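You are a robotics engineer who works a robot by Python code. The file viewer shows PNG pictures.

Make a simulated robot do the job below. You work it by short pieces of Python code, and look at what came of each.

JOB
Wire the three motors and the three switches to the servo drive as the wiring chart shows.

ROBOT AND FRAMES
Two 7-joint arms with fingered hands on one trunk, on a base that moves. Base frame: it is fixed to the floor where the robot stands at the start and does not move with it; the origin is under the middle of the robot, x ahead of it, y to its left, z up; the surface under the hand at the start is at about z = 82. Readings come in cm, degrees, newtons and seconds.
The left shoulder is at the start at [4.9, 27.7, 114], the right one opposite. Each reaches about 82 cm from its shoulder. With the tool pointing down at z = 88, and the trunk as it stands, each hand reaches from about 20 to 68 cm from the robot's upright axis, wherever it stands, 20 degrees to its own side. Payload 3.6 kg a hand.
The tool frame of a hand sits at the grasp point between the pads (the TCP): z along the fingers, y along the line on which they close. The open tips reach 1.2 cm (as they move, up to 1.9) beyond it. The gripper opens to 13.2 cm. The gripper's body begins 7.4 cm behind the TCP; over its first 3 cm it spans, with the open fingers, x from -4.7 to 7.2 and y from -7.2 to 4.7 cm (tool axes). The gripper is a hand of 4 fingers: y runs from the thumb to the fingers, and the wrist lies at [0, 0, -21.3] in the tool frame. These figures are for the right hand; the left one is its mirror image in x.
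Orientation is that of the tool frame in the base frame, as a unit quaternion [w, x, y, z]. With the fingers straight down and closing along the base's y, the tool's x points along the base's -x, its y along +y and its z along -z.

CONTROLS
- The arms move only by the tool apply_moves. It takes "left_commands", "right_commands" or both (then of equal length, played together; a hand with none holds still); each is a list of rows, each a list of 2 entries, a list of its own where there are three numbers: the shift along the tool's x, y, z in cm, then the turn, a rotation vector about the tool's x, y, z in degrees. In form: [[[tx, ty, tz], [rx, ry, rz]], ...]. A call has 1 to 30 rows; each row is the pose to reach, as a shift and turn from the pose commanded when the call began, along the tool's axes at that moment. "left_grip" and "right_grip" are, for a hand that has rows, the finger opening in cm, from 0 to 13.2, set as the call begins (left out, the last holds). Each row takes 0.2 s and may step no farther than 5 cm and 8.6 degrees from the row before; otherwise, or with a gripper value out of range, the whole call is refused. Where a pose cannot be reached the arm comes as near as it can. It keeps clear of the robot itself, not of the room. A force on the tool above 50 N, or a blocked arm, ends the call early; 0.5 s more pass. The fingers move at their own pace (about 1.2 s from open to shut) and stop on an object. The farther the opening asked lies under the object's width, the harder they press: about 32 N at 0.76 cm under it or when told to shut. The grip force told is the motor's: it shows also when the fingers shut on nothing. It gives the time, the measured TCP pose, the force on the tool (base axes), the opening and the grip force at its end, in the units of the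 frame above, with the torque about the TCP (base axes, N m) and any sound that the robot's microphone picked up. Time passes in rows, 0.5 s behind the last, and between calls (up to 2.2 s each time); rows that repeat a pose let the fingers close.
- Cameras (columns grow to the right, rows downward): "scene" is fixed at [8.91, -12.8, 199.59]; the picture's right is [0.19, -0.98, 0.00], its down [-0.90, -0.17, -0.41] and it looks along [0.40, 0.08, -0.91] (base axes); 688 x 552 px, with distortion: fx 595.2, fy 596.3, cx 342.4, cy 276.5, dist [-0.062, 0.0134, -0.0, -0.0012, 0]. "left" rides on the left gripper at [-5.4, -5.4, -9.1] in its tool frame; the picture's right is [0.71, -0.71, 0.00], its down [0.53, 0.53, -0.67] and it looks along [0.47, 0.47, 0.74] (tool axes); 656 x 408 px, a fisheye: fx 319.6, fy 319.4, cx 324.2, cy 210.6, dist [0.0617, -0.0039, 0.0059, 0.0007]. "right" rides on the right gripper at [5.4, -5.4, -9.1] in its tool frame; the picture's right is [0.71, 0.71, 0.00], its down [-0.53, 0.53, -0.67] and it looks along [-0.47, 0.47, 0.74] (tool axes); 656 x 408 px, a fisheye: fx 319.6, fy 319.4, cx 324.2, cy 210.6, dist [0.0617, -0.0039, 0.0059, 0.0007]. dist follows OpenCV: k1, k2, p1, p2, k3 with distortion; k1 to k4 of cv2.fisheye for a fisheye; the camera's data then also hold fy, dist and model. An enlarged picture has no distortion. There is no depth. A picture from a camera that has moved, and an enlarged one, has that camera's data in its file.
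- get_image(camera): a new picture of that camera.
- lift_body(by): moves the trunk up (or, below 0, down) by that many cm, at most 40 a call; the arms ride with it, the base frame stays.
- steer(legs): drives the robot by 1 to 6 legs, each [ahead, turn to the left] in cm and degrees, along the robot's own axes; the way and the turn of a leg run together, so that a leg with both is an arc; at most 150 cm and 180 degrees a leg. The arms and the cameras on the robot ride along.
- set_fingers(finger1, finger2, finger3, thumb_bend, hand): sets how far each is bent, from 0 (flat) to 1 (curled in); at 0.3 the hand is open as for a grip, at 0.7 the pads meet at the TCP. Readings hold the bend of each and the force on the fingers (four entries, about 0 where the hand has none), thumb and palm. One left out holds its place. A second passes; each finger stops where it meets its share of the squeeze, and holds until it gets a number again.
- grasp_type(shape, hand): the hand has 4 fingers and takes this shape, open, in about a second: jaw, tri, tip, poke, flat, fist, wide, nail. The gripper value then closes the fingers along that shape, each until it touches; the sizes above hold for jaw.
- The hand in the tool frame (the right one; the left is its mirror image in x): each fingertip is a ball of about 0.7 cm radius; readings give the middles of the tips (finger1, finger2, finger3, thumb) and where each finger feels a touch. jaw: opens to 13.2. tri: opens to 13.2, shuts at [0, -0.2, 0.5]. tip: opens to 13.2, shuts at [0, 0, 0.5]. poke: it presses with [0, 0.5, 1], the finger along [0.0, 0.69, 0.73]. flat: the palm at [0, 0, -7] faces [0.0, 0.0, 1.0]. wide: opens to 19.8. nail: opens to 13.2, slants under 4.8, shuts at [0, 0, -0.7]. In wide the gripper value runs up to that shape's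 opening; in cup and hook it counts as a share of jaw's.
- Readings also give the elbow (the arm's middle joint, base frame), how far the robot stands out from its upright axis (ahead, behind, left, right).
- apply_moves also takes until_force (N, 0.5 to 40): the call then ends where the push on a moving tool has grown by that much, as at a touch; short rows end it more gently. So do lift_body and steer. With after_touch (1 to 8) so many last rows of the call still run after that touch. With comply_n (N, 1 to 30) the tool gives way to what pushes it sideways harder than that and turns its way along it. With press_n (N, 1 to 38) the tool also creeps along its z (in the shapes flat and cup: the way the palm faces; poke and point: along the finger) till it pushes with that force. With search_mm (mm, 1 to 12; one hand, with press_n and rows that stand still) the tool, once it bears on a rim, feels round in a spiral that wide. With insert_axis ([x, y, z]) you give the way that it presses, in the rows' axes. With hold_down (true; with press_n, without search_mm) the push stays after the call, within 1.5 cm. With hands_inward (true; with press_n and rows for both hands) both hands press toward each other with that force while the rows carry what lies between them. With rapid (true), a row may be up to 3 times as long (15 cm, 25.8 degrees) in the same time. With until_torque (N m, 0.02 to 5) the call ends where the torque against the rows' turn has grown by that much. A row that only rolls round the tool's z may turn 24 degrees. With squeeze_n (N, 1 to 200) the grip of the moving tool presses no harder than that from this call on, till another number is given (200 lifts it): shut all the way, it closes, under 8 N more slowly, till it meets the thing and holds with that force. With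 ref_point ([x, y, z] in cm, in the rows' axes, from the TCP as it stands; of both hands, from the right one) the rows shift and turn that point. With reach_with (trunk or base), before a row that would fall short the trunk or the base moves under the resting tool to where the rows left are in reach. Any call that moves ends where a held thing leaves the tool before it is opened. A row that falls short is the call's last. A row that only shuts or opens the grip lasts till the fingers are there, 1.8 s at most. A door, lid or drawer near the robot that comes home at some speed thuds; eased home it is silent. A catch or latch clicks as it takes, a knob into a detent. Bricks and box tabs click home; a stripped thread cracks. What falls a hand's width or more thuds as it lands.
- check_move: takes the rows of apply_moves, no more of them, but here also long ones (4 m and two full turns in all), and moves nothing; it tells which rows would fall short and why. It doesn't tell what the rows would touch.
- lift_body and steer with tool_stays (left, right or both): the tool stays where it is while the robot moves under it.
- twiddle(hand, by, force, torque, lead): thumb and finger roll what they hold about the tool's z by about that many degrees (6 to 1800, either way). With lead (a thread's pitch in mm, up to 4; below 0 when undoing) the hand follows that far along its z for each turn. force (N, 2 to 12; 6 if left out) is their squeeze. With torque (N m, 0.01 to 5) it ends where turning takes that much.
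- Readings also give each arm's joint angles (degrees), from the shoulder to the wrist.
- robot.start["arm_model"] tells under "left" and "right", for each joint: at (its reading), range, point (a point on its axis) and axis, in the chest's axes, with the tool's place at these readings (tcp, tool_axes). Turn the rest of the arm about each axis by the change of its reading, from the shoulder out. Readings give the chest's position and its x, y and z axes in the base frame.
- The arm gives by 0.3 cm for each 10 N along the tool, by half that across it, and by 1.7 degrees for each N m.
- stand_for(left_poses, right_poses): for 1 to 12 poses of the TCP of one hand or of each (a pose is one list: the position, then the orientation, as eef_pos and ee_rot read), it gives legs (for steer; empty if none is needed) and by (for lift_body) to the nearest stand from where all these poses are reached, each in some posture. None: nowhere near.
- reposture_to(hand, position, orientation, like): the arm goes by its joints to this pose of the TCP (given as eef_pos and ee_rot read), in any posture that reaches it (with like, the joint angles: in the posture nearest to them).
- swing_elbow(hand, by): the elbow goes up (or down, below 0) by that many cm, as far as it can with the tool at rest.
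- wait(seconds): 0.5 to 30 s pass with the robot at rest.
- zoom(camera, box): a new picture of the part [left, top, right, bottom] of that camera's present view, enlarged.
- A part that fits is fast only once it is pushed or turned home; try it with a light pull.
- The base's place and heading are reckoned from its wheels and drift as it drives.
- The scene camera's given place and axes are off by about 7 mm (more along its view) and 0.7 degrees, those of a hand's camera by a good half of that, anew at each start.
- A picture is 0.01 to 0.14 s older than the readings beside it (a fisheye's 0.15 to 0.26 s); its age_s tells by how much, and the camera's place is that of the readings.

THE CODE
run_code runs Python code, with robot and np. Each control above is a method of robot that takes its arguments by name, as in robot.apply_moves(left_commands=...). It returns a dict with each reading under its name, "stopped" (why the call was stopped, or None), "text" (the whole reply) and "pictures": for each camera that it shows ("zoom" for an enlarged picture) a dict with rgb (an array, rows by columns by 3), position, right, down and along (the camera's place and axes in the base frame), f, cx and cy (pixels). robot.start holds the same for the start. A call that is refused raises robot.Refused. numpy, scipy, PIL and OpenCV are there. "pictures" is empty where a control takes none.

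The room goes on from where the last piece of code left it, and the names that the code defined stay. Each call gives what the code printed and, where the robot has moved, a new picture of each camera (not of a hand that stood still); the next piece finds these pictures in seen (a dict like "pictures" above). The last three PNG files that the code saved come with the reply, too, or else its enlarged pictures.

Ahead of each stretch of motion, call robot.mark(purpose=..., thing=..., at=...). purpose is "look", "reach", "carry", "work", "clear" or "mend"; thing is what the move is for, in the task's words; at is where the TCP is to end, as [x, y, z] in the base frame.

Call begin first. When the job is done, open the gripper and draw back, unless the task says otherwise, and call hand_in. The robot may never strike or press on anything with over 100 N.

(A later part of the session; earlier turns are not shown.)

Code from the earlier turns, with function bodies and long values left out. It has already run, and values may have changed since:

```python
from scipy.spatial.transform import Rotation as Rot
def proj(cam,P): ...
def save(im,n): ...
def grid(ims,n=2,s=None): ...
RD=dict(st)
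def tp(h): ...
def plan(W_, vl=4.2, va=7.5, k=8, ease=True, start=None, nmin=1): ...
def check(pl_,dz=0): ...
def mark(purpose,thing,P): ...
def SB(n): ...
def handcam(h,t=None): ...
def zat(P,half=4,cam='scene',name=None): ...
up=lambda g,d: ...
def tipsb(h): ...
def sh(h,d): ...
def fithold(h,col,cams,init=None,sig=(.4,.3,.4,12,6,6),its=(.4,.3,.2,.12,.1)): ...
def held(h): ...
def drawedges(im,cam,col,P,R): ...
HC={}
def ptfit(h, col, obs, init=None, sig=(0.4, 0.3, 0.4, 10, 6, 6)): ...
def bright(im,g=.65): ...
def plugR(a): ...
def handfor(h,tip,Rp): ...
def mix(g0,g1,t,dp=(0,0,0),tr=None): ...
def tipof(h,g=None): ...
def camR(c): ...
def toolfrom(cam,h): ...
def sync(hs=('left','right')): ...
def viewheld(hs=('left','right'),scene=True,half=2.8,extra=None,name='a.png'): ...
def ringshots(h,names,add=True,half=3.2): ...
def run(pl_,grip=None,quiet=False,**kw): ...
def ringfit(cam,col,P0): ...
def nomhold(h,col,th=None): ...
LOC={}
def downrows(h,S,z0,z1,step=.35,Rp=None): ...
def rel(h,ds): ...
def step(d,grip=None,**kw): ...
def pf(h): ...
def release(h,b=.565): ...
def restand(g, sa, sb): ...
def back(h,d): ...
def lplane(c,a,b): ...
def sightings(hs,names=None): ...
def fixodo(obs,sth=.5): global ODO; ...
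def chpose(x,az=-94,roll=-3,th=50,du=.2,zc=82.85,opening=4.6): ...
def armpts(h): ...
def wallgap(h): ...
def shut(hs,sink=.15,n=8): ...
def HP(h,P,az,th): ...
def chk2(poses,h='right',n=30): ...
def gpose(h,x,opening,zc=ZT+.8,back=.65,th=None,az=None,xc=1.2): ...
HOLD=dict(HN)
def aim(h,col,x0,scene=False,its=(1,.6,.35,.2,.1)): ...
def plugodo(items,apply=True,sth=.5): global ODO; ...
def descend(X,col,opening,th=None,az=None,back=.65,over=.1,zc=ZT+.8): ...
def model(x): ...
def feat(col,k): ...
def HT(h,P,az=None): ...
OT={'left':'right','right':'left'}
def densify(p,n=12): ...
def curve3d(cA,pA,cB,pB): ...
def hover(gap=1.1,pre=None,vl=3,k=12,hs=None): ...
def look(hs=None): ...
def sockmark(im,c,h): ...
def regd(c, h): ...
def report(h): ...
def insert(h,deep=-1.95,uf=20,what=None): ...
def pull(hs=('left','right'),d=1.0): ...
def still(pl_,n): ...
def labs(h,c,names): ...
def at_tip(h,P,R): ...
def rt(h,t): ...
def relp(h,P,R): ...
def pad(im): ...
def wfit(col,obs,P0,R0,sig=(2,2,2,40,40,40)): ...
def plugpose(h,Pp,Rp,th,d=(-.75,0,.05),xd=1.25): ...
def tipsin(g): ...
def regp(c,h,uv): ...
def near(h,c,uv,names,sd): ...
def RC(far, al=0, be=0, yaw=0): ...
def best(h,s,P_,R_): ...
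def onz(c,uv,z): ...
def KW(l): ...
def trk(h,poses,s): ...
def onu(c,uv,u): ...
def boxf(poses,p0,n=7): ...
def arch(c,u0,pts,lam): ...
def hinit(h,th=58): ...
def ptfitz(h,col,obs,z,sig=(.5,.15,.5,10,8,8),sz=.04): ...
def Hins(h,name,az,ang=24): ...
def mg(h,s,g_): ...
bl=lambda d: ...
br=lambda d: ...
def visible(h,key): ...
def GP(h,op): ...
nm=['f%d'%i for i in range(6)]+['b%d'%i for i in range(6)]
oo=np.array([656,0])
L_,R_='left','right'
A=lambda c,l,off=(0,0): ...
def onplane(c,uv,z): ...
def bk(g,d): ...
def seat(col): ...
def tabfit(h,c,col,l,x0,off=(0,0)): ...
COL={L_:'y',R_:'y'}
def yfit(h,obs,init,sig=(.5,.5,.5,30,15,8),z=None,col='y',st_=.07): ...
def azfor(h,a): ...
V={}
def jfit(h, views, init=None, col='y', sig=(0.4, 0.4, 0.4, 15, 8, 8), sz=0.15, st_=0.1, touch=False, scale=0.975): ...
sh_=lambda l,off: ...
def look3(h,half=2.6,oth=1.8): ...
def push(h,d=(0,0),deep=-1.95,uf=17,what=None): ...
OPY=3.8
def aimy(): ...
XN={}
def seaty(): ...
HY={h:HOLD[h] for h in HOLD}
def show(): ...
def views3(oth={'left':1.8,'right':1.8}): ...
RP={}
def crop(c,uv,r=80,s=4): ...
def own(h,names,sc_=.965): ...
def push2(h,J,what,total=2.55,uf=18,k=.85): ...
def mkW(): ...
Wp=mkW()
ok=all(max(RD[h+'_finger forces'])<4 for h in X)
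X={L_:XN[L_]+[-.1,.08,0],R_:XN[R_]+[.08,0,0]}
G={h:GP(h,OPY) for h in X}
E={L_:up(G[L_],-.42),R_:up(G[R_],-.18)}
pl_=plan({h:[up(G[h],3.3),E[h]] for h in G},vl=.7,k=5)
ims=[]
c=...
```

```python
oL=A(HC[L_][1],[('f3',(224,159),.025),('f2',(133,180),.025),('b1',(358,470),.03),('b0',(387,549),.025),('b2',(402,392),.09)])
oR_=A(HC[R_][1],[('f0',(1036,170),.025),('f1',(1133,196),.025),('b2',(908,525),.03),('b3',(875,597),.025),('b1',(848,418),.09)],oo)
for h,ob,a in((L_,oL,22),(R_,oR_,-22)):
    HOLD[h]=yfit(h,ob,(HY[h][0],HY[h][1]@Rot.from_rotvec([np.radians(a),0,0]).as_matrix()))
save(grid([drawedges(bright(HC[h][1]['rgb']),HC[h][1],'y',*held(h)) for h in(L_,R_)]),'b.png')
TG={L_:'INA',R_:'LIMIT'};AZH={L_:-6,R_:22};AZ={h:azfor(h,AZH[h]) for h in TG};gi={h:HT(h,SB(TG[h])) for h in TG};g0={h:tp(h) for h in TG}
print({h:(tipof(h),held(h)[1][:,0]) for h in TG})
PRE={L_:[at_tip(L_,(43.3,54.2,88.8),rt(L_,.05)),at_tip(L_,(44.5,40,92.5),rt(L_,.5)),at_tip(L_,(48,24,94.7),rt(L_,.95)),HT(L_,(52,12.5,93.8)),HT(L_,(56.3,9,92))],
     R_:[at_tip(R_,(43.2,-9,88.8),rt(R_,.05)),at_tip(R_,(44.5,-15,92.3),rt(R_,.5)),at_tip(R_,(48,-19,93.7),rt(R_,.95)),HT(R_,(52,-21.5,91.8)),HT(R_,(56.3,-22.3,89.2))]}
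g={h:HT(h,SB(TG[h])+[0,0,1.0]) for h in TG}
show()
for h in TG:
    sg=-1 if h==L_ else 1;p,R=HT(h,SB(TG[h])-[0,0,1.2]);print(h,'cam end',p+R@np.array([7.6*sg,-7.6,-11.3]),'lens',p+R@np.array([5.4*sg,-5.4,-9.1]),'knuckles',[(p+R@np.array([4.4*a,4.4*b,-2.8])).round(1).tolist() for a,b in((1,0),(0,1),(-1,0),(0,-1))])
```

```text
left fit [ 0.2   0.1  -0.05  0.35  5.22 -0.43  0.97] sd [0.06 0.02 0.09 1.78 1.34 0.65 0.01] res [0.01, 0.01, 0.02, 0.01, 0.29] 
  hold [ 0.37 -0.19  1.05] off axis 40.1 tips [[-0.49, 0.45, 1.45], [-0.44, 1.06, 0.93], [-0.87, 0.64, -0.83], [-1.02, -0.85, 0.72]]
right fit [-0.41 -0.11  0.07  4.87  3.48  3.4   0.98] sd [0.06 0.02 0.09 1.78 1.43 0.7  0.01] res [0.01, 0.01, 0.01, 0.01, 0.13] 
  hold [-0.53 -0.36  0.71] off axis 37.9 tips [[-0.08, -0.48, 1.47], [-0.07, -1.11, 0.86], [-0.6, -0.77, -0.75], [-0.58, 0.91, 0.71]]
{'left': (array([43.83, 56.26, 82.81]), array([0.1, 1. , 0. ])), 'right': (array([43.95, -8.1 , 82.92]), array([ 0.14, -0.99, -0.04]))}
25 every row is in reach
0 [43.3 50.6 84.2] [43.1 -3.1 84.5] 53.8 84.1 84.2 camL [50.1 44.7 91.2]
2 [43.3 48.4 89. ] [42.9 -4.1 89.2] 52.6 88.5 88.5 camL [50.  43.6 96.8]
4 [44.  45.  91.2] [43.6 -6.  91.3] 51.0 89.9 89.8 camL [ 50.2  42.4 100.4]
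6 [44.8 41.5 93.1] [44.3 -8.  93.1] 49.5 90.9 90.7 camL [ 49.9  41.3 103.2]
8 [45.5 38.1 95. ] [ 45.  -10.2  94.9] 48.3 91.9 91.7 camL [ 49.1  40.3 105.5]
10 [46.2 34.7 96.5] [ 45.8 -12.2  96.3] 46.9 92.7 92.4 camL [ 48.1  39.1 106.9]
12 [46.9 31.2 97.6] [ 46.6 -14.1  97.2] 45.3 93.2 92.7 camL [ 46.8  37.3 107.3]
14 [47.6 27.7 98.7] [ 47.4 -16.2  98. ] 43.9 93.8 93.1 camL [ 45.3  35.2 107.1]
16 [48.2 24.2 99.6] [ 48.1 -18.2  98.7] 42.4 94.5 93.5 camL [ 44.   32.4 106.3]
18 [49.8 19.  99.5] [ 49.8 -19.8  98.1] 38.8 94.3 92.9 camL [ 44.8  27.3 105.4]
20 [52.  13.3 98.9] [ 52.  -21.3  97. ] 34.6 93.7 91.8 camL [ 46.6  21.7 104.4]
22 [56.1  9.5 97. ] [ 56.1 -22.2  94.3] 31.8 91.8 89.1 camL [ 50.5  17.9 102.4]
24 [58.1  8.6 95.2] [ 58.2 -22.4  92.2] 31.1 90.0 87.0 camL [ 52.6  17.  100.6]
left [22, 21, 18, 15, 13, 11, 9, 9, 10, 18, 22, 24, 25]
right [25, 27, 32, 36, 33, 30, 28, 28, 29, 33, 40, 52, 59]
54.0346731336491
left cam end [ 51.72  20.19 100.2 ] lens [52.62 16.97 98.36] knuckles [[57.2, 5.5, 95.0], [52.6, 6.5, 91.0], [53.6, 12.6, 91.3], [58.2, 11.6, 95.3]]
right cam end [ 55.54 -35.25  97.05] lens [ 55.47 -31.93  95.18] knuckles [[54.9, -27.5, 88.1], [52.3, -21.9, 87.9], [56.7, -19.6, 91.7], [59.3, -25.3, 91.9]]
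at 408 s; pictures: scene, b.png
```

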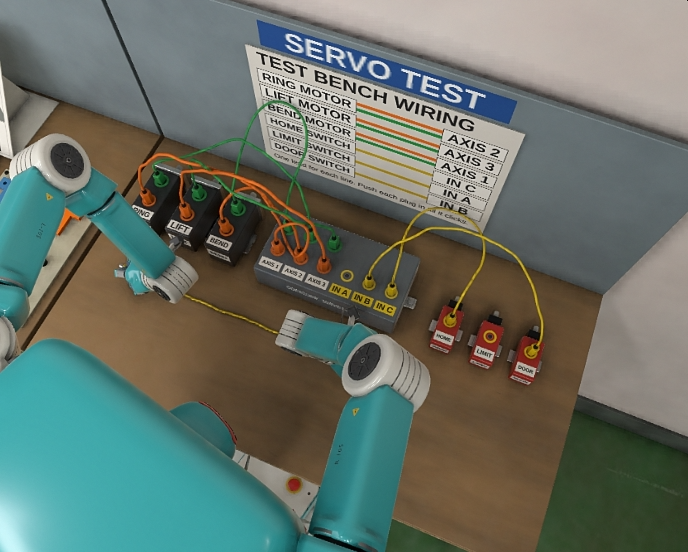

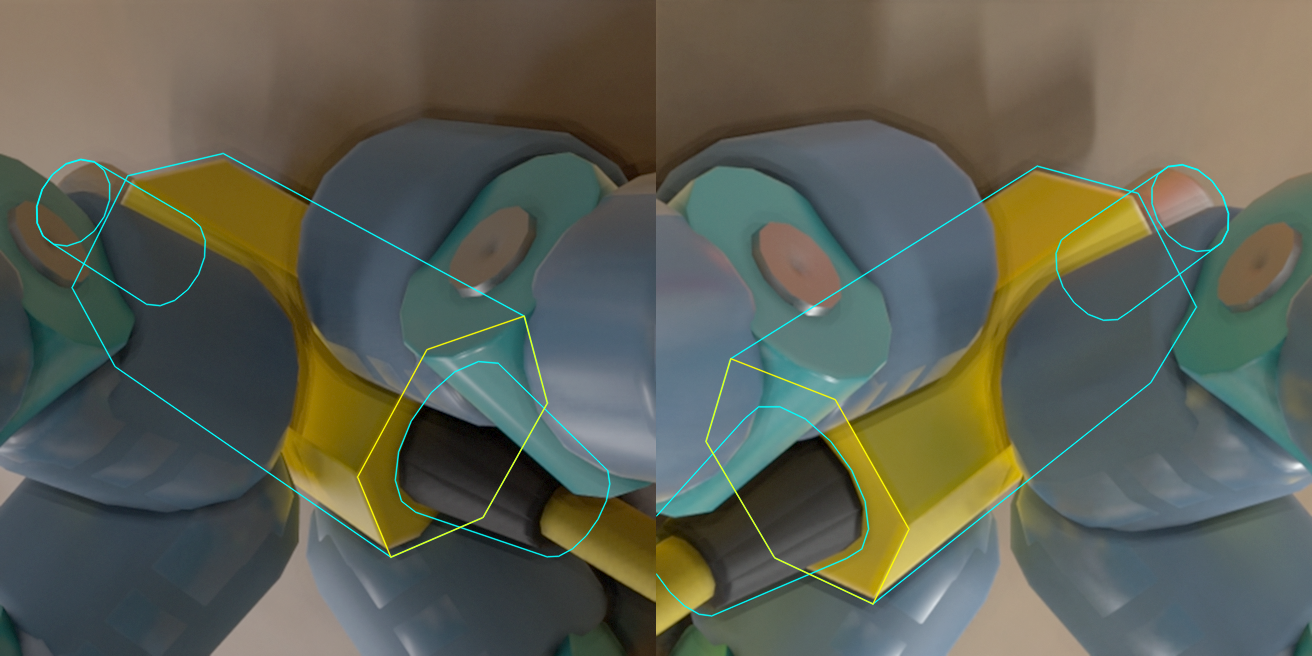

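```python
g={h:HT(h,SB(TG[h])+[0,0,1.1]) for h in TG}
mark('carry','yellow lead to IN A and LIMIT switch',g[L_][0])
pl_=plan({h:PRE[h]+[g[h]] for h in TG},vl=3.3,k=10);r=run(pl_)
views3()
```

```text
left_touch [None, None, [1.39, -0.23, 0.39], [0.3, -1.22, 0.39]]
right_touch [None, None, [-1.38, -0.33, 0.39], [-0.22, -1.33, 0.31]]
left t 413.4 tcp [57.2   8.69 93.27] F [-0.87 -0.7  -0.4 ] w 2.34 ff [0.0, 0.1, 23.5, 0.0, 24.0, 0.1] q [82, 21, -91, 90, -140, 77, 144] err [ 0.01 -0.15 -0.05] [-0.22 -0.11  0.12]
right t 413.4 tcp [ 57.51 -23.05  89.66] F [ 0.29  0.57 -0.9 ] w 2.45 ff [0.0, 0.1, 19.8, 0.0, 20.2, 0.0] q [77, 59, -104, 82, -89, 16, 49] err [ 0.09 -0.13 -0.32] [-0.12 -0.14  0.05]
left {'f0': [199, 378], 'f1': [161, 309], 'f2': [210, 212], 'f3': [293, 193], 'f4': [323, 265], 'f5': [277, 354], 'b0': [438, 544], 'b1': [410, 474], 'b2': [470, 363], 'b3': [554, 334], 'b4': [574, 410], 'b5': [519, 509], 'tip': [163, 236], 'rel': [597, 503]} [ 91. 182.]
left {'f0': [368, 359], 'f1': [371, 377], 'f2': [338, 348], 'f3': [302, 300], 'f4': [297, 281], 'f5': [331, 310], 'b0': [180, 537], 'b1': [187, 553], 'b2': [155, 519], 'b3': [116, 469], 'b4': [108, 452], 'b5': [140, 486], 'tip': [404, 265], 'rel': [81, 565]} [462. 213.]
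left {'f0': [362, 335], 'f1': [324, 328], 'f2': [312, 295], 'f3': [337, 269], 'f4': [375, 276], 'f5': [387, 308], 'b0': [363, 280], 'b1': [324, 273], 'b2': [312, 239], 'b3': [337, 213], 'b4': [376, 220], 'b5': [388, 253], 'tip': [349, 323], 'rel': [350, 227]} [343. 340.]
   ring (array([57.98,  8.44, 88.96]), np.float64(1.2840029505092279), 47) [-0.17 -0.14  0.  ]
   ring None None
   ring None None
right {'f0': [365, 186], 'f1': [450, 209], 'f2': [499, 304], 'f3': [460, 367], 'f4': [381, 340], 'f5': [335, 254], 'b0': [109, 347], 'b1': [196, 381], 'b2': [258, 490], 'b3': [228, 552], 'b4': [145, 514], 'b5': [88, 416], 'tip': [493, 221], 'rel': [69, 523]} [542. 204.]
right {'f0': [381, 309], 'f1': [349, 355], 'f2': [309, 383], 'f3': [299, 365], 'f4': [332, 318], 'f5': [373, 290], 'b0': [520, 462], 'b1': [487, 510], 'b2': [446, 542], 'b3': [439, 526], 'b4': [474, 477], 'b5': [514, 445], 'tip': [288, 278], 'rel': [530, 550]} [250. 242.]
right {'f0': [360, 268], 'f1': [370, 304], 'f2': [344, 327], 'f3': [306, 315], 'f4': [295, 279], 'f5': [322, 255], 'b0': [390, 224], 'b1': [402, 261], 'b2': [374, 285], 'b3': [336, 273], 'b4': [325, 236], 'b5': [352, 212], 'tip': [321, 308], 'rel': [374, 234]} [307. 320.]
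   ring (array([ 58.19, -22.42,  86.  ]), np.float64(1.2924866910666106), 44) [-0.03  0.01  0.  ]
   ring (array([ 57.82, -22.28,  86.  ]), np.float64(1.2851303916707226), 14) [-0.39  0.15  0.  ]
   ring (array([ 58.23, -22.43,  86.  ]), np.float64(1.2904127984605795), 18) [ 0.02 -0.    0.  ]
at 414 s; pictures: scene, right, left, l.png, r.png
```

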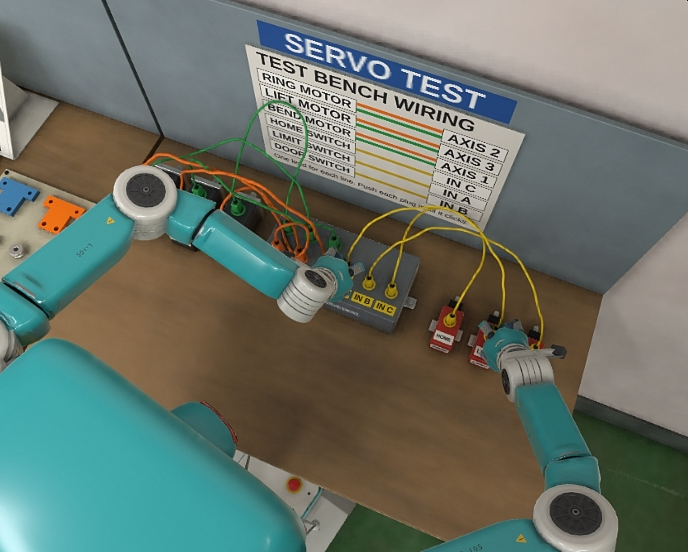

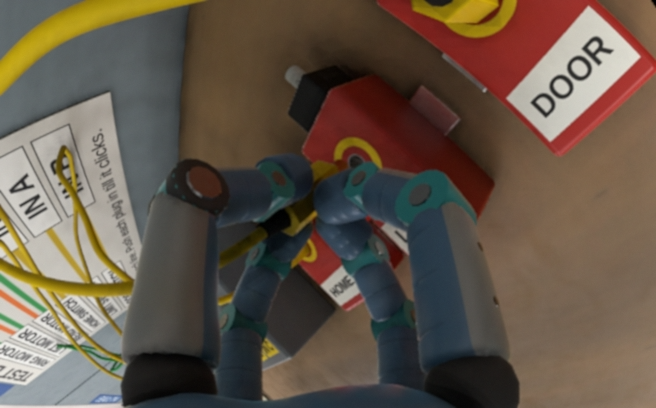

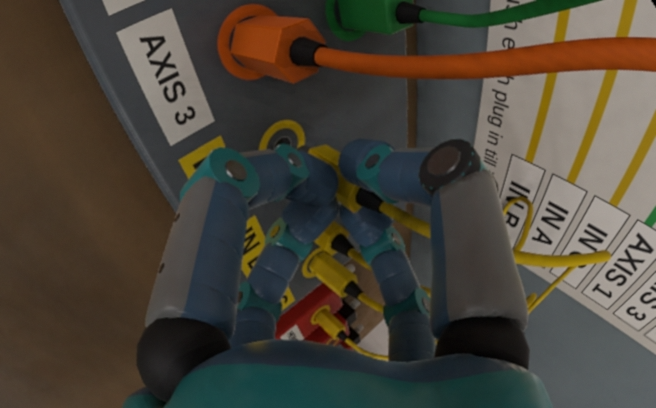

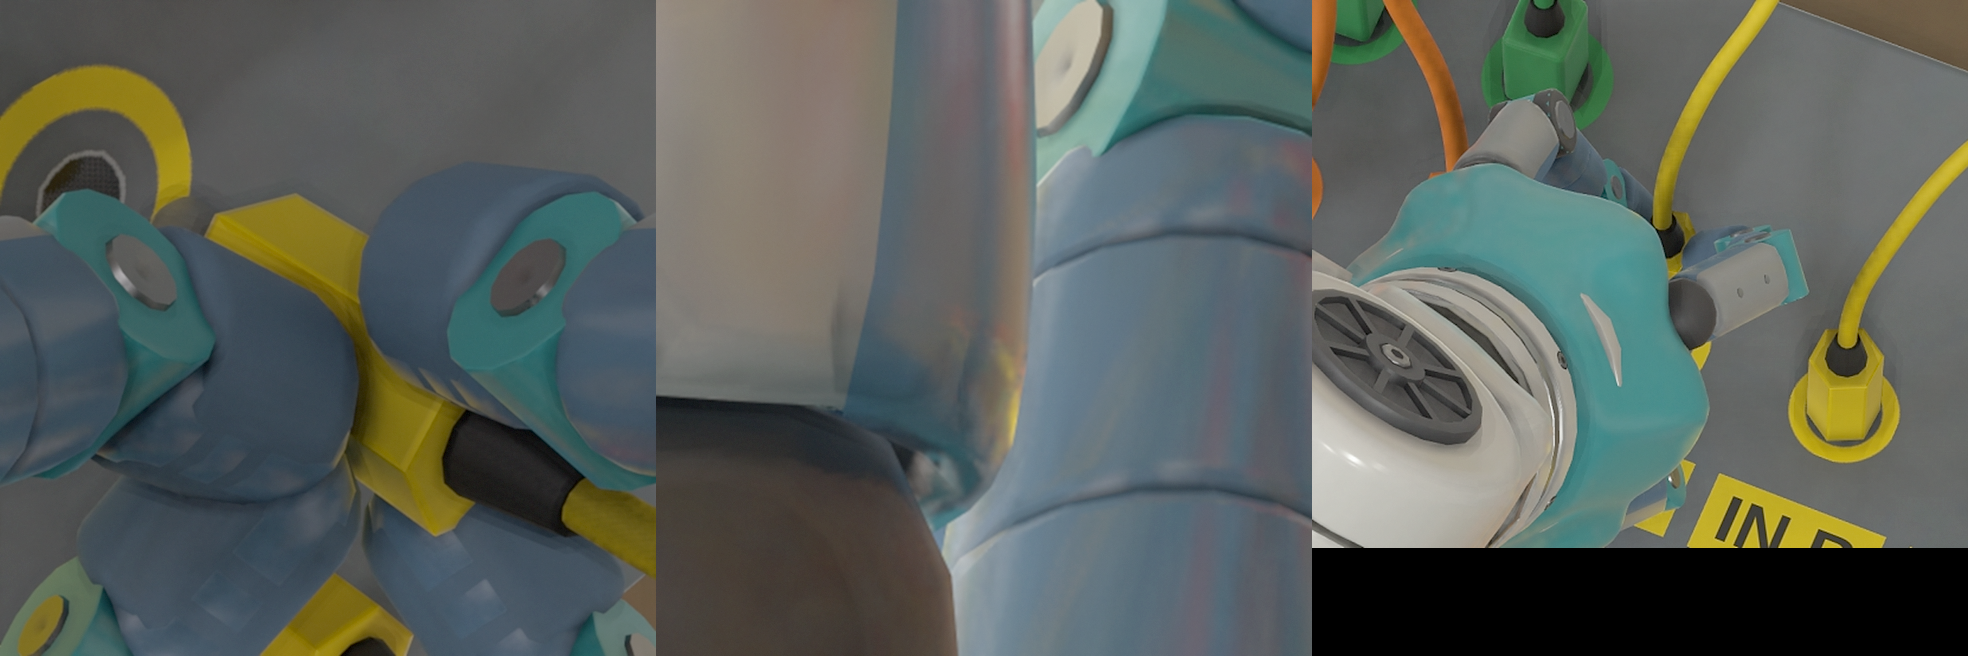

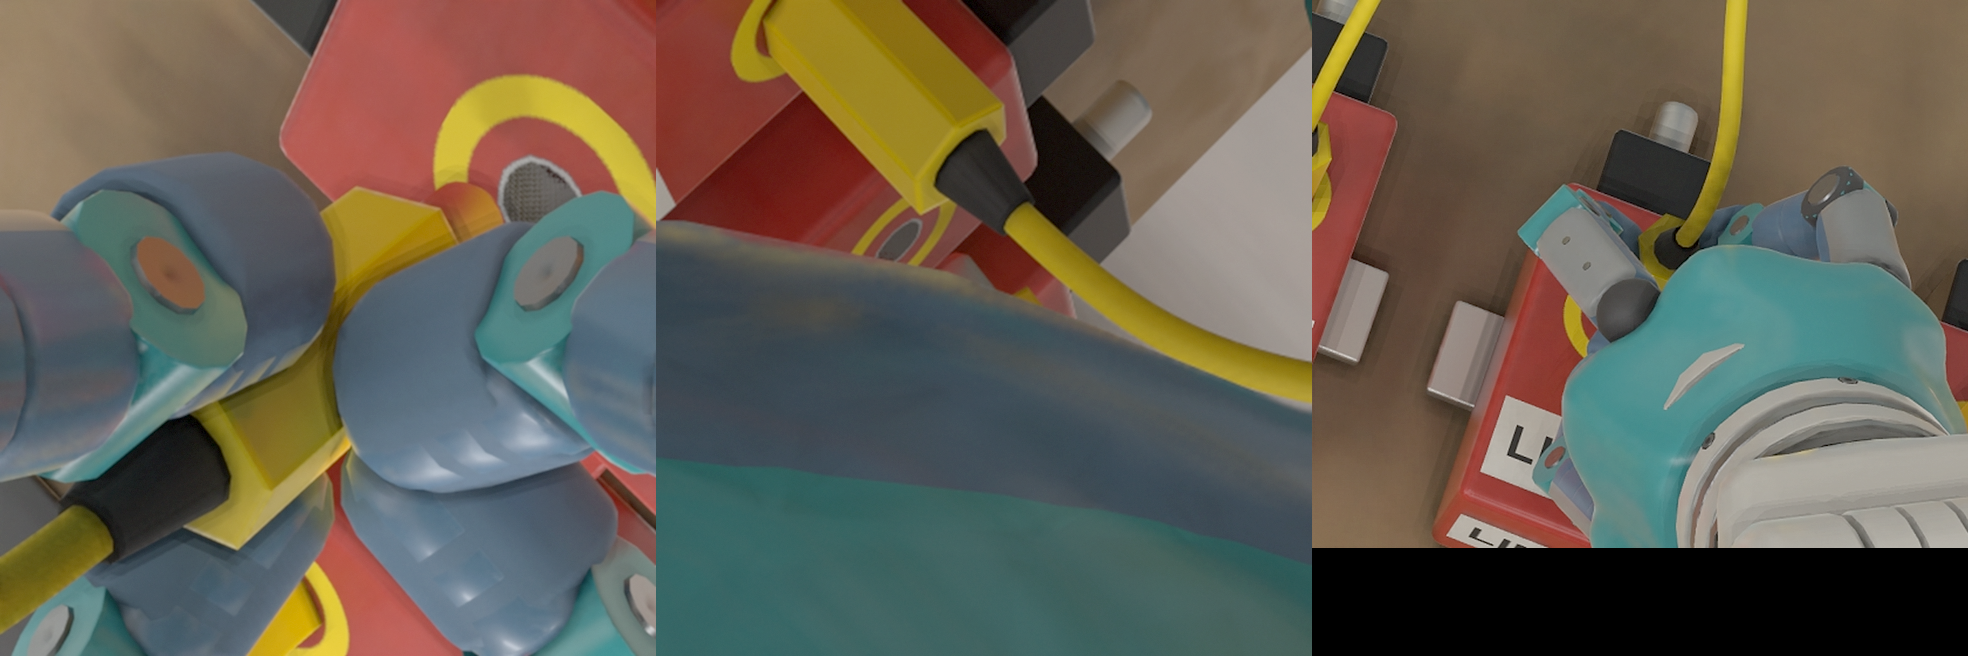

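```python
ims=[];CO=[]
for c,uv in[(V[L_][2],(350,245)),(V[R_][2],(360,250)),(V[R_][1],(300,265))]:
    im,o_=crop(c,uv);ims.append(im);CO.append(o_)
save(grid(ims,3),'a.png');print(CO)
```

```text
[(270, 165, 4), (280, 170, 4), (220, 185, 4)]
at 414 s; pictures: a.png
```

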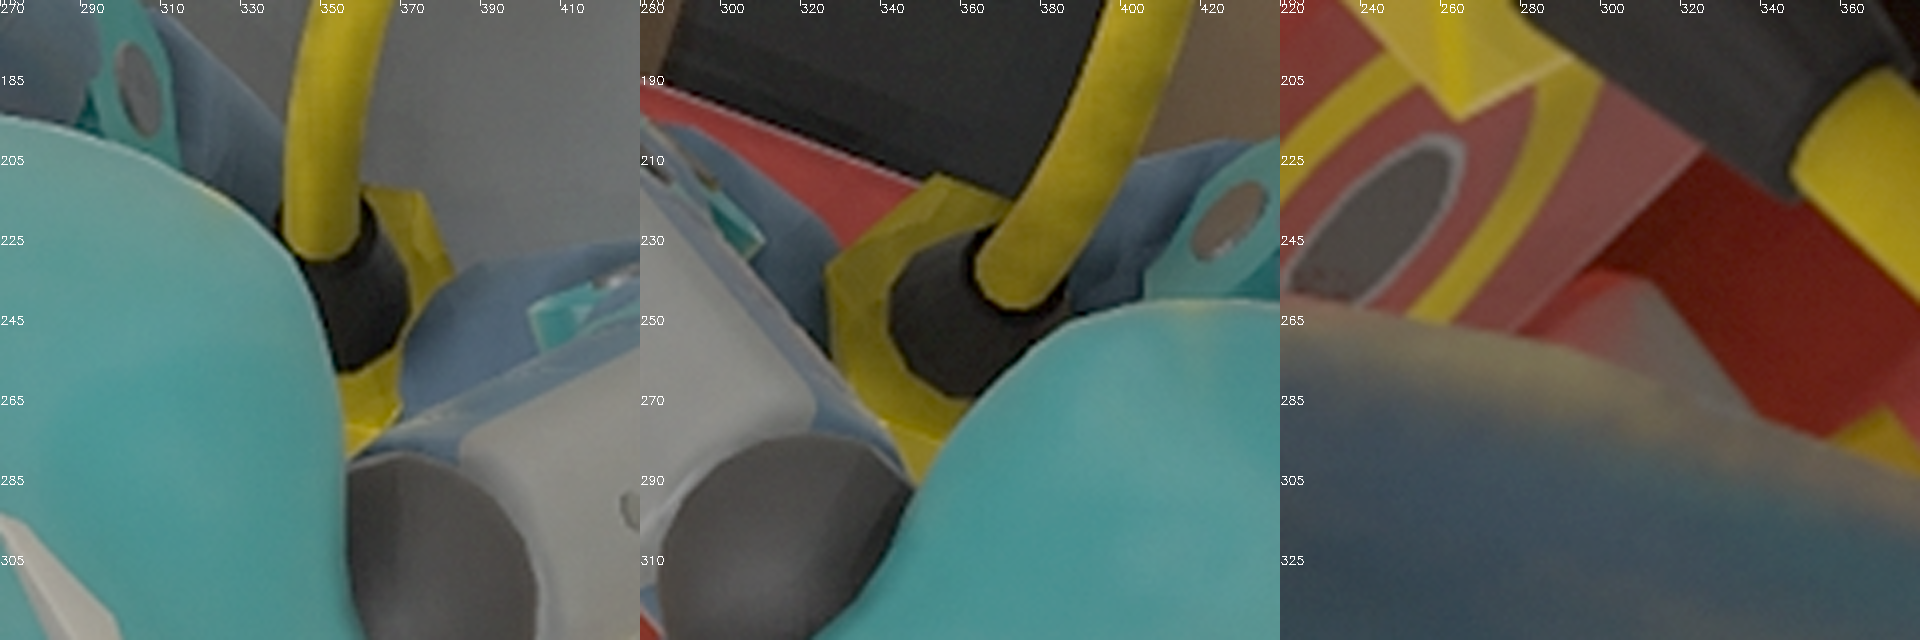

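```python
vL=[(V[L_][0],RP[L_][0],.025,[('f3',(296,194),.025),('f2',(216,212),.025),('b1',(405,472),.03),('b0',(436,536),.025)]),
    (V[L_][2],SB('INA'),.03,[('rel',(350.5,221),.04),('relb',(351.5,238),.05),('b4',(374.5,212),.05)])]
vR=[(V[R_][0],RP[R_][0],.025,[('f0',(358,186),.025),('f1',(440,208),.025),('b2',(271,490),.03),('b3',(236,549),.025)]),
    (V[R_][1],onplane(V[R_][1],(243.8,242),86),.03,[('tip',(294,270),.06),('f5',(371,287),.04)]),
    (V[R_][2],RP[R_][2],.03,[('rel',(375,237),.04),('relb',(362.5,249),.04),('b5',(354.5,213),.04),('b4',(326,237),.04)])]
JL=jfit(L_,vL,sz=.2);JR=jfit(R_,vR,sz=.2)
```

```text
left x [ 0.03 -0.02 -0.03 -1.24  0.37 -0.71  0.97] ring [-0.2  -0.1   0.05] shifts [0.14 0.07 0.09] 
  res [[0.01, 0.01, 0.01, 0.0, 'ring 0.01'], [0.0, 0.03, 0.01, 'ring 0.01']] 
  tip-ring [ 0.29 -0.06  0.97] sd [0.07 0.09 0.07] axis [ 0.02 -0.   -1.  ] off axis 39.4 tips [[-0.54, 0.43, 1.48], [-0.49, 1.05, 0.98], [-0.9, 0.67, -0.79], [-1.04, -0.85, 0.72]]
right x [-0.01  0.01  0.02  1.23  2.1   1.69  0.98] ring [-0.04 -0.03  0.05] shifts [-0.02 -0.02 -0.13  0.03  0.03  0.02] 
  res [[0.01, 0.01, 0.01, 0.0, 'ring 0.00'], [0.05, 0.03, 'ring 0.00'], [0.02, 0.03, 0.02, 0.01, 'ring 0.01']] 
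  tip-ring [ 0.26 -0.07  0.75] sd [0.03 0.06 0.04] axis [ 0.05  0.02 -1.  ] off axis 35.2 tips [[-0.26, -0.43, 1.33], [-0.12, -1.1, 0.87], [-0.58, -0.78, -0.77], [-0.57, 0.93, 0.65]]
at 414 s; pictures: none, as the robot has not moved
```

```python
HOLD[L_],LOC[L_]=JL;HOLD[R_],LOC[R_]=JR;AZ={h:azfor(h,AZH[h]) for h in TG}
pl_={h:downrows(h,LOC[h],.6,.6,Rp=plugR(AZ[h]))[:1]+downrows(h,LOC[h],.35,.25,Rp=plugR(AZ[h])) for h in TG}
r=run(pl_)
for h in TG:
    Pp,Rp=held(h);V[h]=[zat(Pp+Rp[:,0]*.7,2.7,h),zat(Pp+Rp[:,0]*1.8,3.5,OT[h]),zat(Pp+Rp[:,0]*.3,2.2)];f=ringfit(zat(LOC[h],2.2,h),'y',LOC[h]);RP[h]=[f[0]];print(h,f,f[0]-LOC[h]);report(h)
    for c in V[h]: print(labs(h,c,nm+['tip','rel','relb']),proj(c,LOC[h])[0].round())
save(grid([bright(V[h][0]['rgb']) for h in TG]),'b.png')
ims=[];CO=[]
for c,uv in[(V[L_][2],(350,245)),(V[R_][2],(360,250)),(V[R_][1],(300,265))]:
    im,o_=crop(c,uv);ims.append(im);CO.append(o_)
save(grid(ims,3),'a.png');print(CO)
```

```text
left_touch [None, None, [1.36, -0.29, 0.39], [0.17, -1.24, 0.25]]
right_touch [None, None, [-1.3, -0.3, 0.4], [-0.15, -1.32, 0.35]]
left t 414.7 tcp [57.14  8.79 92.45] F [ 0.43  1.32 -0.2 ] w 2.34 ff [0.1, 0.0, 23.4, 0.0, 23.9, 0.1] q [81, 20, -91, 89, -139, 76, 144] err [ 0.17  0.04 -0.11] [ 0.15  0.27 -0.3 ]
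right t 414.7 tcp [ 57.3  -22.8   89.37] F [ 0.2  -0.47 -0.8 ] w 2.45 ff [0.0, 0.0, 19.7, 0.0, 20.2, 0.1] q [77, 58, -104, 81, -87, 20, 47] err [-0.08  0.13  0.16] [ 0.09 -0.1   0.02]
left (array([58.03,  8.57, 89.01]), np.float64(1.2503972960749943), 37) [0.09 0.1  0.  ]
left tip-ring [0.15 0.04 0.14] axis [-0.  0. -1.] [-0.73 -0.68  0.  ]
{'f0': [226, 394], 'f1': [188, 328], 'f2': [235, 232], 'f3': [317, 212], 'f4': [348, 282], 'f5': [304, 369], 'b0': [457, 559], 'b1': [427, 492], 'b2': [486, 384], 'b3': [570, 354], 'b4': [592, 426], 'b5': [537, 524], 'tip': [191, 254], 'rel': [611, 520], 'relb': [513, 458]} [171. 260.]
{'f0': [366, 353], 'f1': [369, 373], 'f2': [334, 346], 'f3': [296, 300], 'f4': [292, 279], 'f5': [327, 305], 'b0': [184, 537], 'b1': [190, 555], 'b2': [156, 524], 'b3': [115, 475], 'b4': [107, 456], 'b5': [141, 486], 'tip': [398, 260], 'rel': [84, 570], 'relb': [149, 505]} [413. 259.]
{'f0': [358, 333], 'f1': [320, 327], 'f2': [307, 294], 'f3': [332, 268], 'f4': [369, 274], 'f5': [382, 306], 'b0': [359, 278], 'b1': [321, 272], 'b2': [308, 239], 'b3': [333, 212], 'b4': [371, 218], 'b5': [384, 251], 'tip': [344, 322], 'rel': [346, 226], 'relb': [346, 245]} [343. 330.]
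right (array([ 58.06, -22.27,  86.05]), np.float64(1.2888303172746822), 44) [-0.11  0.19  0.  ]
right tip-ring [-0.07  0.13  0.41] axis [ 0.  0. -1.] [ 0.88 -0.47  0.  ]
{'f0': [340, 205], 'f1': [426, 227], 'f2': [473, 319], 'f3': [434, 380], 'f4': [354, 355], 'f5': [308, 271], 'b0': [102, 370], 'b1': [193, 403], 'b2': [254, 507], 'b3': [221, 568], 'b4': [136, 531], 'b5': [78, 437], 'tip': [461, 237], 'rel': [69, 544], 'relb': [163, 471]} [484. 205.]
{'f0': [382, 309], 'f1': [349, 355], 'f2': [308, 382], 'f3': [299, 364], 'f4': [334, 317], 'f5': [375, 290], 'b0': [522, 469], 'b1': [487, 516], 'b2': [446, 548], 'b3': [439, 532], 'b4': [476, 483], 'b5': [517, 451], 'tip': [289, 275], 'rel': [531, 558], 'relb': [481, 500]} [276. 255.]
{'f0': [361, 269], 'f1': [372, 305], 'f2': [344, 328], 'f3': [307, 315], 'f4': [297, 279], 'f5': [324, 256], 'b0': [392, 226], 'b1': [403, 262], 'b2': [375, 286], 'b3': [337, 273], 'b4': [327, 236], 'b5': [354, 212], 'tip': [323, 308], 'rel': [375, 234], 'relb': [365, 249]} [325. 313.]
[(270, 165, 4), (280, 170, 4), (220, 185, 4)]
at 415 s; pictures: scene, right, left, b.png, a.png
```

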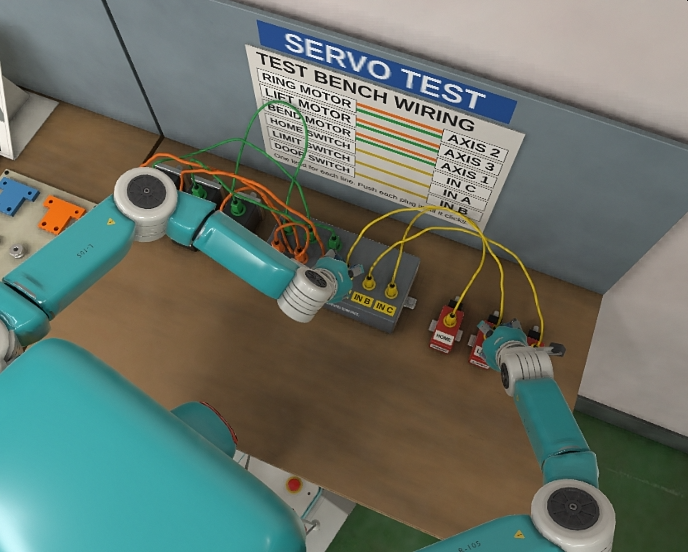

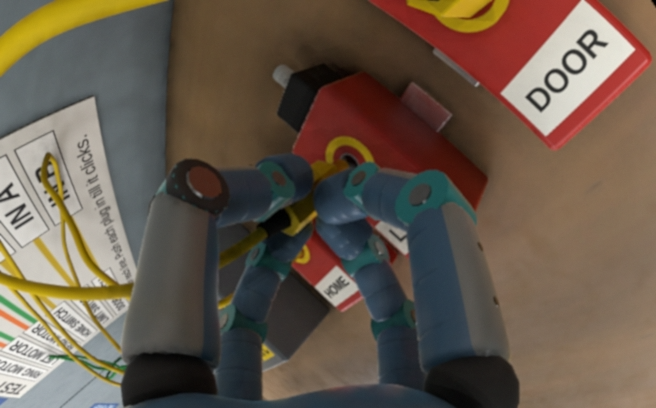

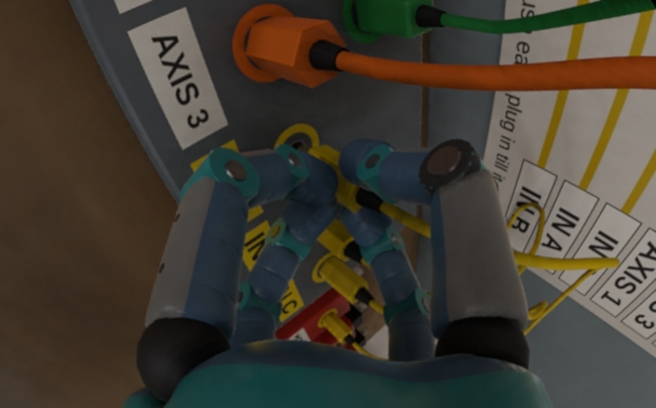

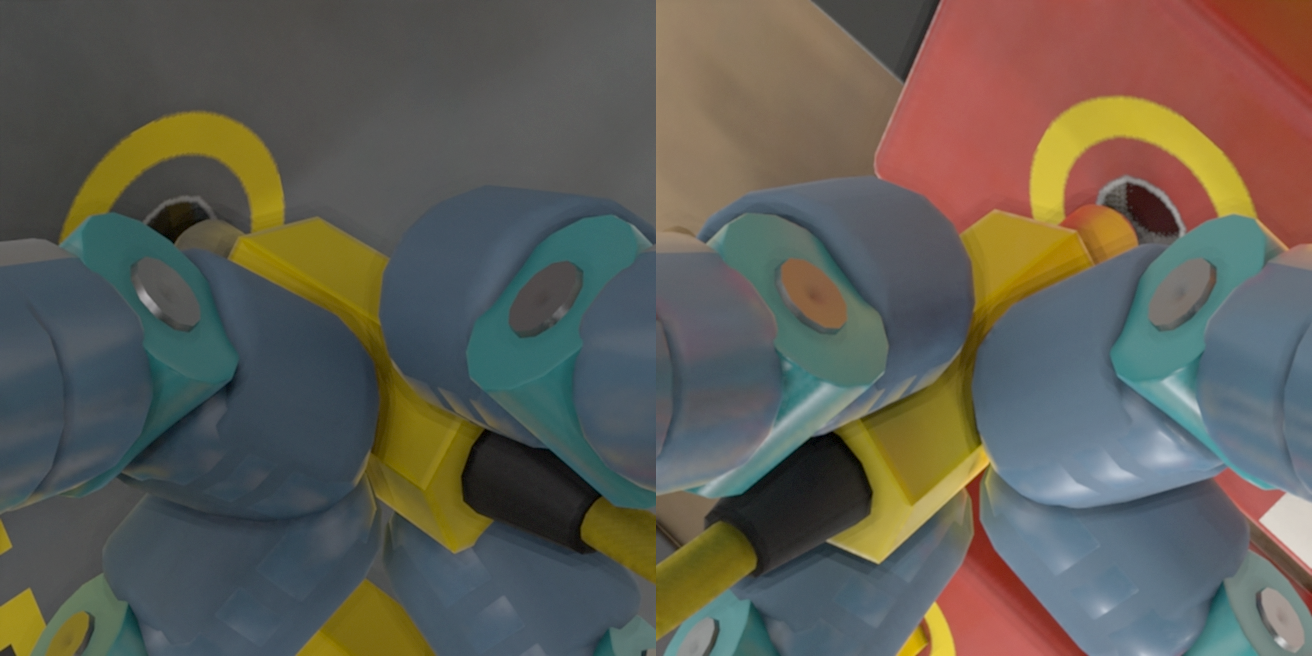

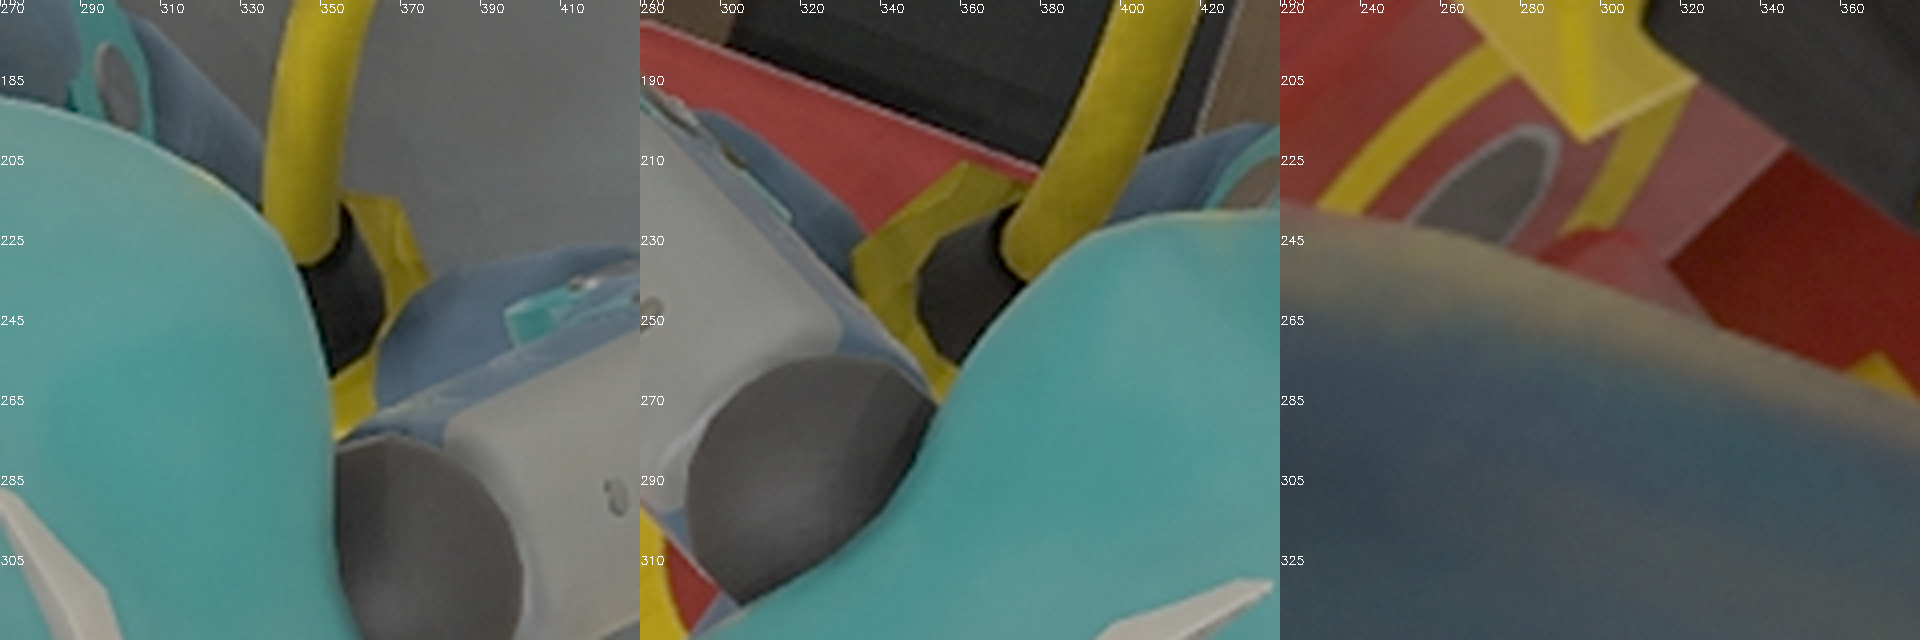

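```python
vL2=[(V[L_][0],RP[L_][0],.025,[('f3',(317,217),.025),('f2',(237,238),.025),('b1',(425,490),.03),('b0',(455,553),.025)]),
    (V[L_][2],SB('INA'),.03,[('rel',(345,222),.04),('relb',(346,239),.05),('b4',(370,214.5),.05)])]
vR2=[(V[R_][0],RP[R_][0],.025,[('f0',(996-656,209),.025),('f1',(1078-656,231),.025),('b2',(913-656,505),.03),('b3',(878-656,562),.025)]),
    (V[R_][1],onplane(V[R_][1],(269,237.5),86),.03,[('tip',(292,260),.06),('f5',(370,273),.04)]),
    (V[R_][2],SB('LIMIT'),.03,[('rel',(381.5,230),.04),('relb',(369.5,243),.04),('b5',(361,210),.04),('b4',(333,233),.04)])]
JL2=jfit(L_,vL2,sz=.25);JR2=jfit(R_,vR2,sz=.25)
```

```text
left x [-0.    0.    0.   -0.43  0.39  0.45  0.98] ring [-0.09 -0.04 -0.01] shifts [0.07 0.03 0.07] 
  res [[0.0, 0.0, 0.01, 0.01, 'ring 0.01'], [0.01, 0.04, 0.01, 'ring 0.01']] 
  tip-ring [ 0.04 -0.04  0.2 ] sd [0.07 0.09 0.07] axis [-0.01 -0.01 -1.  ] off axis 39.4 tips [[-0.54, 0.43, 1.48], [-0.49, 1.05, 0.98], [-0.88, 0.68, -0.79], [-1.05, -0.85, 0.71]]
right x [ 0.02 -0.01 -0.02 -0.41 -0.61 -0.03  0.97] ring [-0.16  0.15  0.06] shifts [ 0.17  0.03 -0.21  0.11 -0.13  0.1 ] 
  res [[0.01, 0.01, 0.03, 0.0, 'ring 0.01'], [0.04, 0.04, 'ring 0.01'], [0.02, 0.05, 0.02, 0.01, 'ring 0.02']] 
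  tip-ring [ 0.03 -0.05  0.38] sd [0.03 0.06 0.04] axis [-0.   -0.01 -1.  ] off axis 35.7 tips [[-0.26, -0.43, 1.35], [-0.13, -1.1, 0.88], [-0.61, -0.77, -0.76], [-0.58, 0.93, 0.68]]
at 415 s; pictures: none, as the robot has not moved
```

```python
HOLD[L_],LOC[L_]=JL2;HOLD[R_],LOC[R_]=JR2
rw={}
for h in TG:
    d=tipof(h)-LOC[h];rw[h]=[[-.7*d[0],-.7*d[1],-z] for z in np.linspace(.15,d[2]+.5,3)]
mark('work','yellow plugs into IN A and LIMIT switch',tp(L_)[0]-[0,0,1.5])
r=step(rw,until_force=4);print({h:tipof(h)-LOC[h] for h in TG})
save(grid([bright(zat(held(h)[0]+held(h)[1][:,0]*.7,2.7,h)['rgb']) for h in TG]),'b.png')
```

```text
left t 416.0 tcp [57.07  8.85 91.9 ] F [0.15 0.24 2.1 ] w 2.23 ff [0.1, 0.0, 22.9, 0.0, 23.8, 0.0]
right t 416.0 tcp [ 57.17 -22.82  88.59] F [-2.02 -1.56  3.1 ] w 2.46 ff [0.1, 0.0, 19.4, 0.0, 20.4, 0.0]
{'left': array([-0.02,  0.02, -0.35]), 'right': array([-0.1 , -0.06, -0.39])}
at 416 s; pictures: scene, right, left, b.png
```

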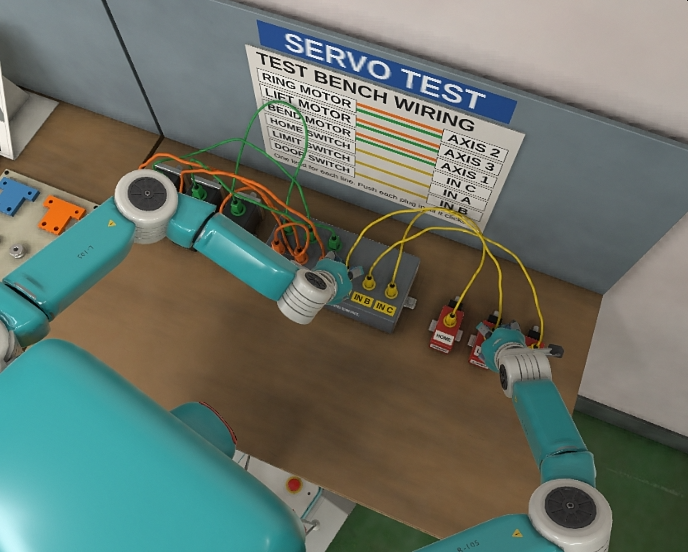

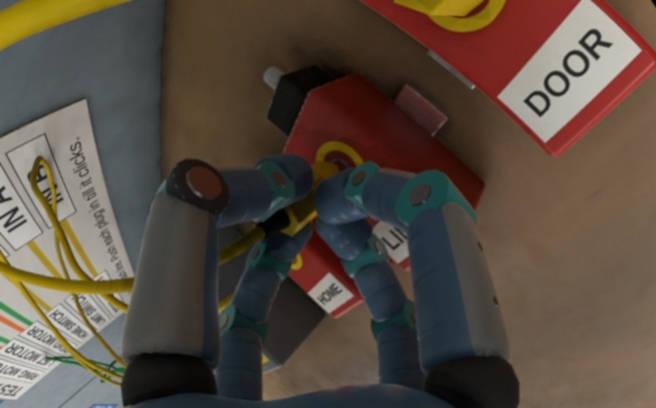

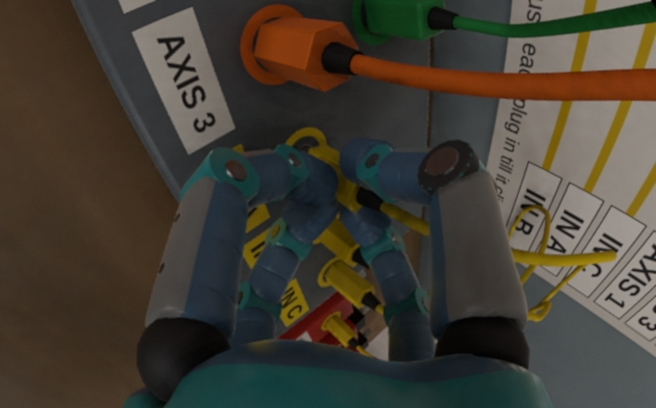

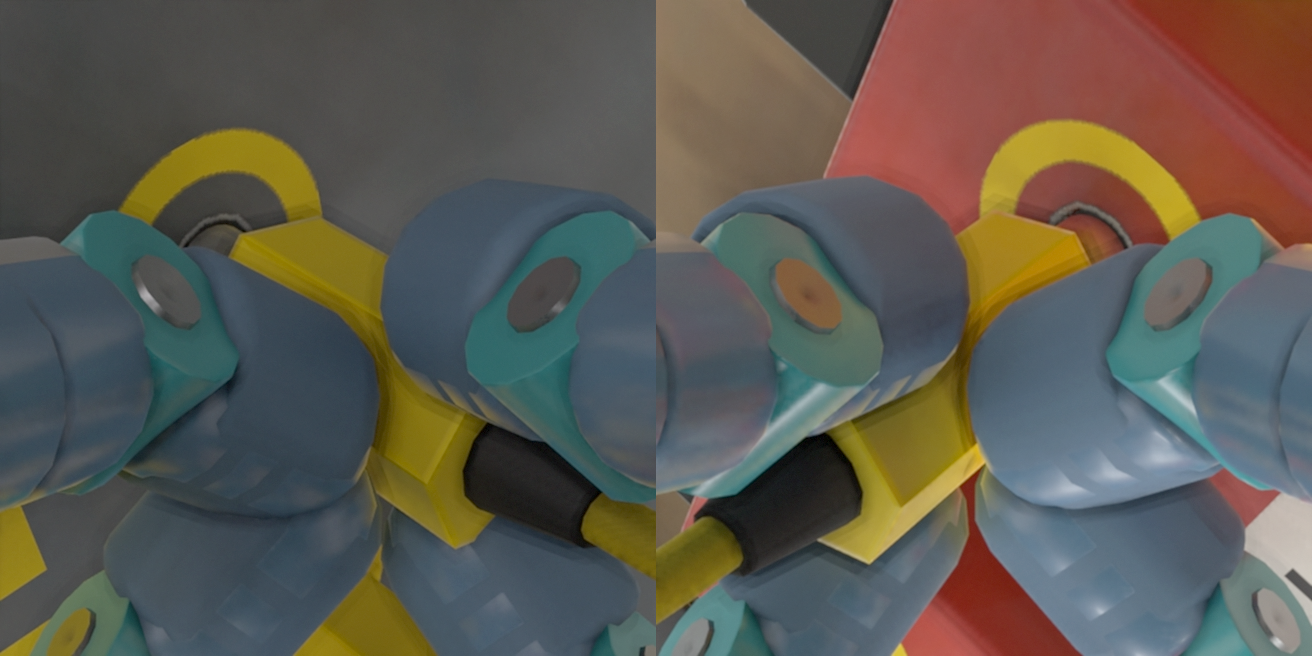

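```python
HD={}
for h,w,d in((L_,'yellow plug into IN A',1.55),(R_,'yellow plug into LIMIT switch',1.5)):
    mark('work',w,tp(h)[0]-[0,0,.9])
    r=step({h:[[0,0,-z*d] for z in(.28,.55,.8,1.)]},until_force=19);HD[h]=r.get('heard');print(h,tipof(h)-LOC[h],HD[h])
    if HD[h]!='snap': break
if list(HD.values())==['snap','snap']:
    dd={h:(RD[h+'_contact_force'][2]+4.5)/18.5 for h in TG};print(dd)
    mark('work','light pull on the plugs',tp(L_)[0])
    r=step({h:[[0,0,.6*dd[h]],[0,0,.9*dd[h]],[0,0,dd[h]]] for h in TG});print({h:tipof(h)-LOC[h] for h in TG},r.get('heard'))
save(grid([bright(zat(held(h)[0]+held(h)[1][:,0]*.7,2.7,h)['rgb']) for h in TG]),'b.png')
```

```text
heard snap
left t 417.3 tcp [57.08  8.73 90.84] F [-0.65  1.6  13.1 ] w 2.36 ff [0.1, 0.0, 21.3, 0.0, 24.0, 0.0]
left [ 0.02 -0.12 -1.4 ] snap
heard snap
right t 418.6 tcp [ 57.17 -22.94  87.61] F [-1.77 -0.79 11.7 ] w 2.47 ff [0.1, 0.0, 19.9, 0.0, 20.7, 0.0]
right [-0.07 -0.19 -1.36] snap
{'left': 0.8486486486486486, 'right': 0.8756756756756756}
left t 419.7 tcp [57.11  8.78 91.03] F [ 0.22 -2.   -3.2 ] w 2.33 ff [0.0, 0.0, 23.6, 0.0, 23.7, 0.0]
right t 419.7 tcp [ 57.31 -22.84  87.69] F [-2.36  0.52  0.3 ] w 2.49 ff [0.1, 0.1, 20.7, 0.1, 19.8, 0.0]
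{'left': array([-0.  , -0.05, -1.22]), 'right': array([ 0.03, -0.09, -1.3 ])} None
at 420 s; pictures: scene, right, left, b.png
```

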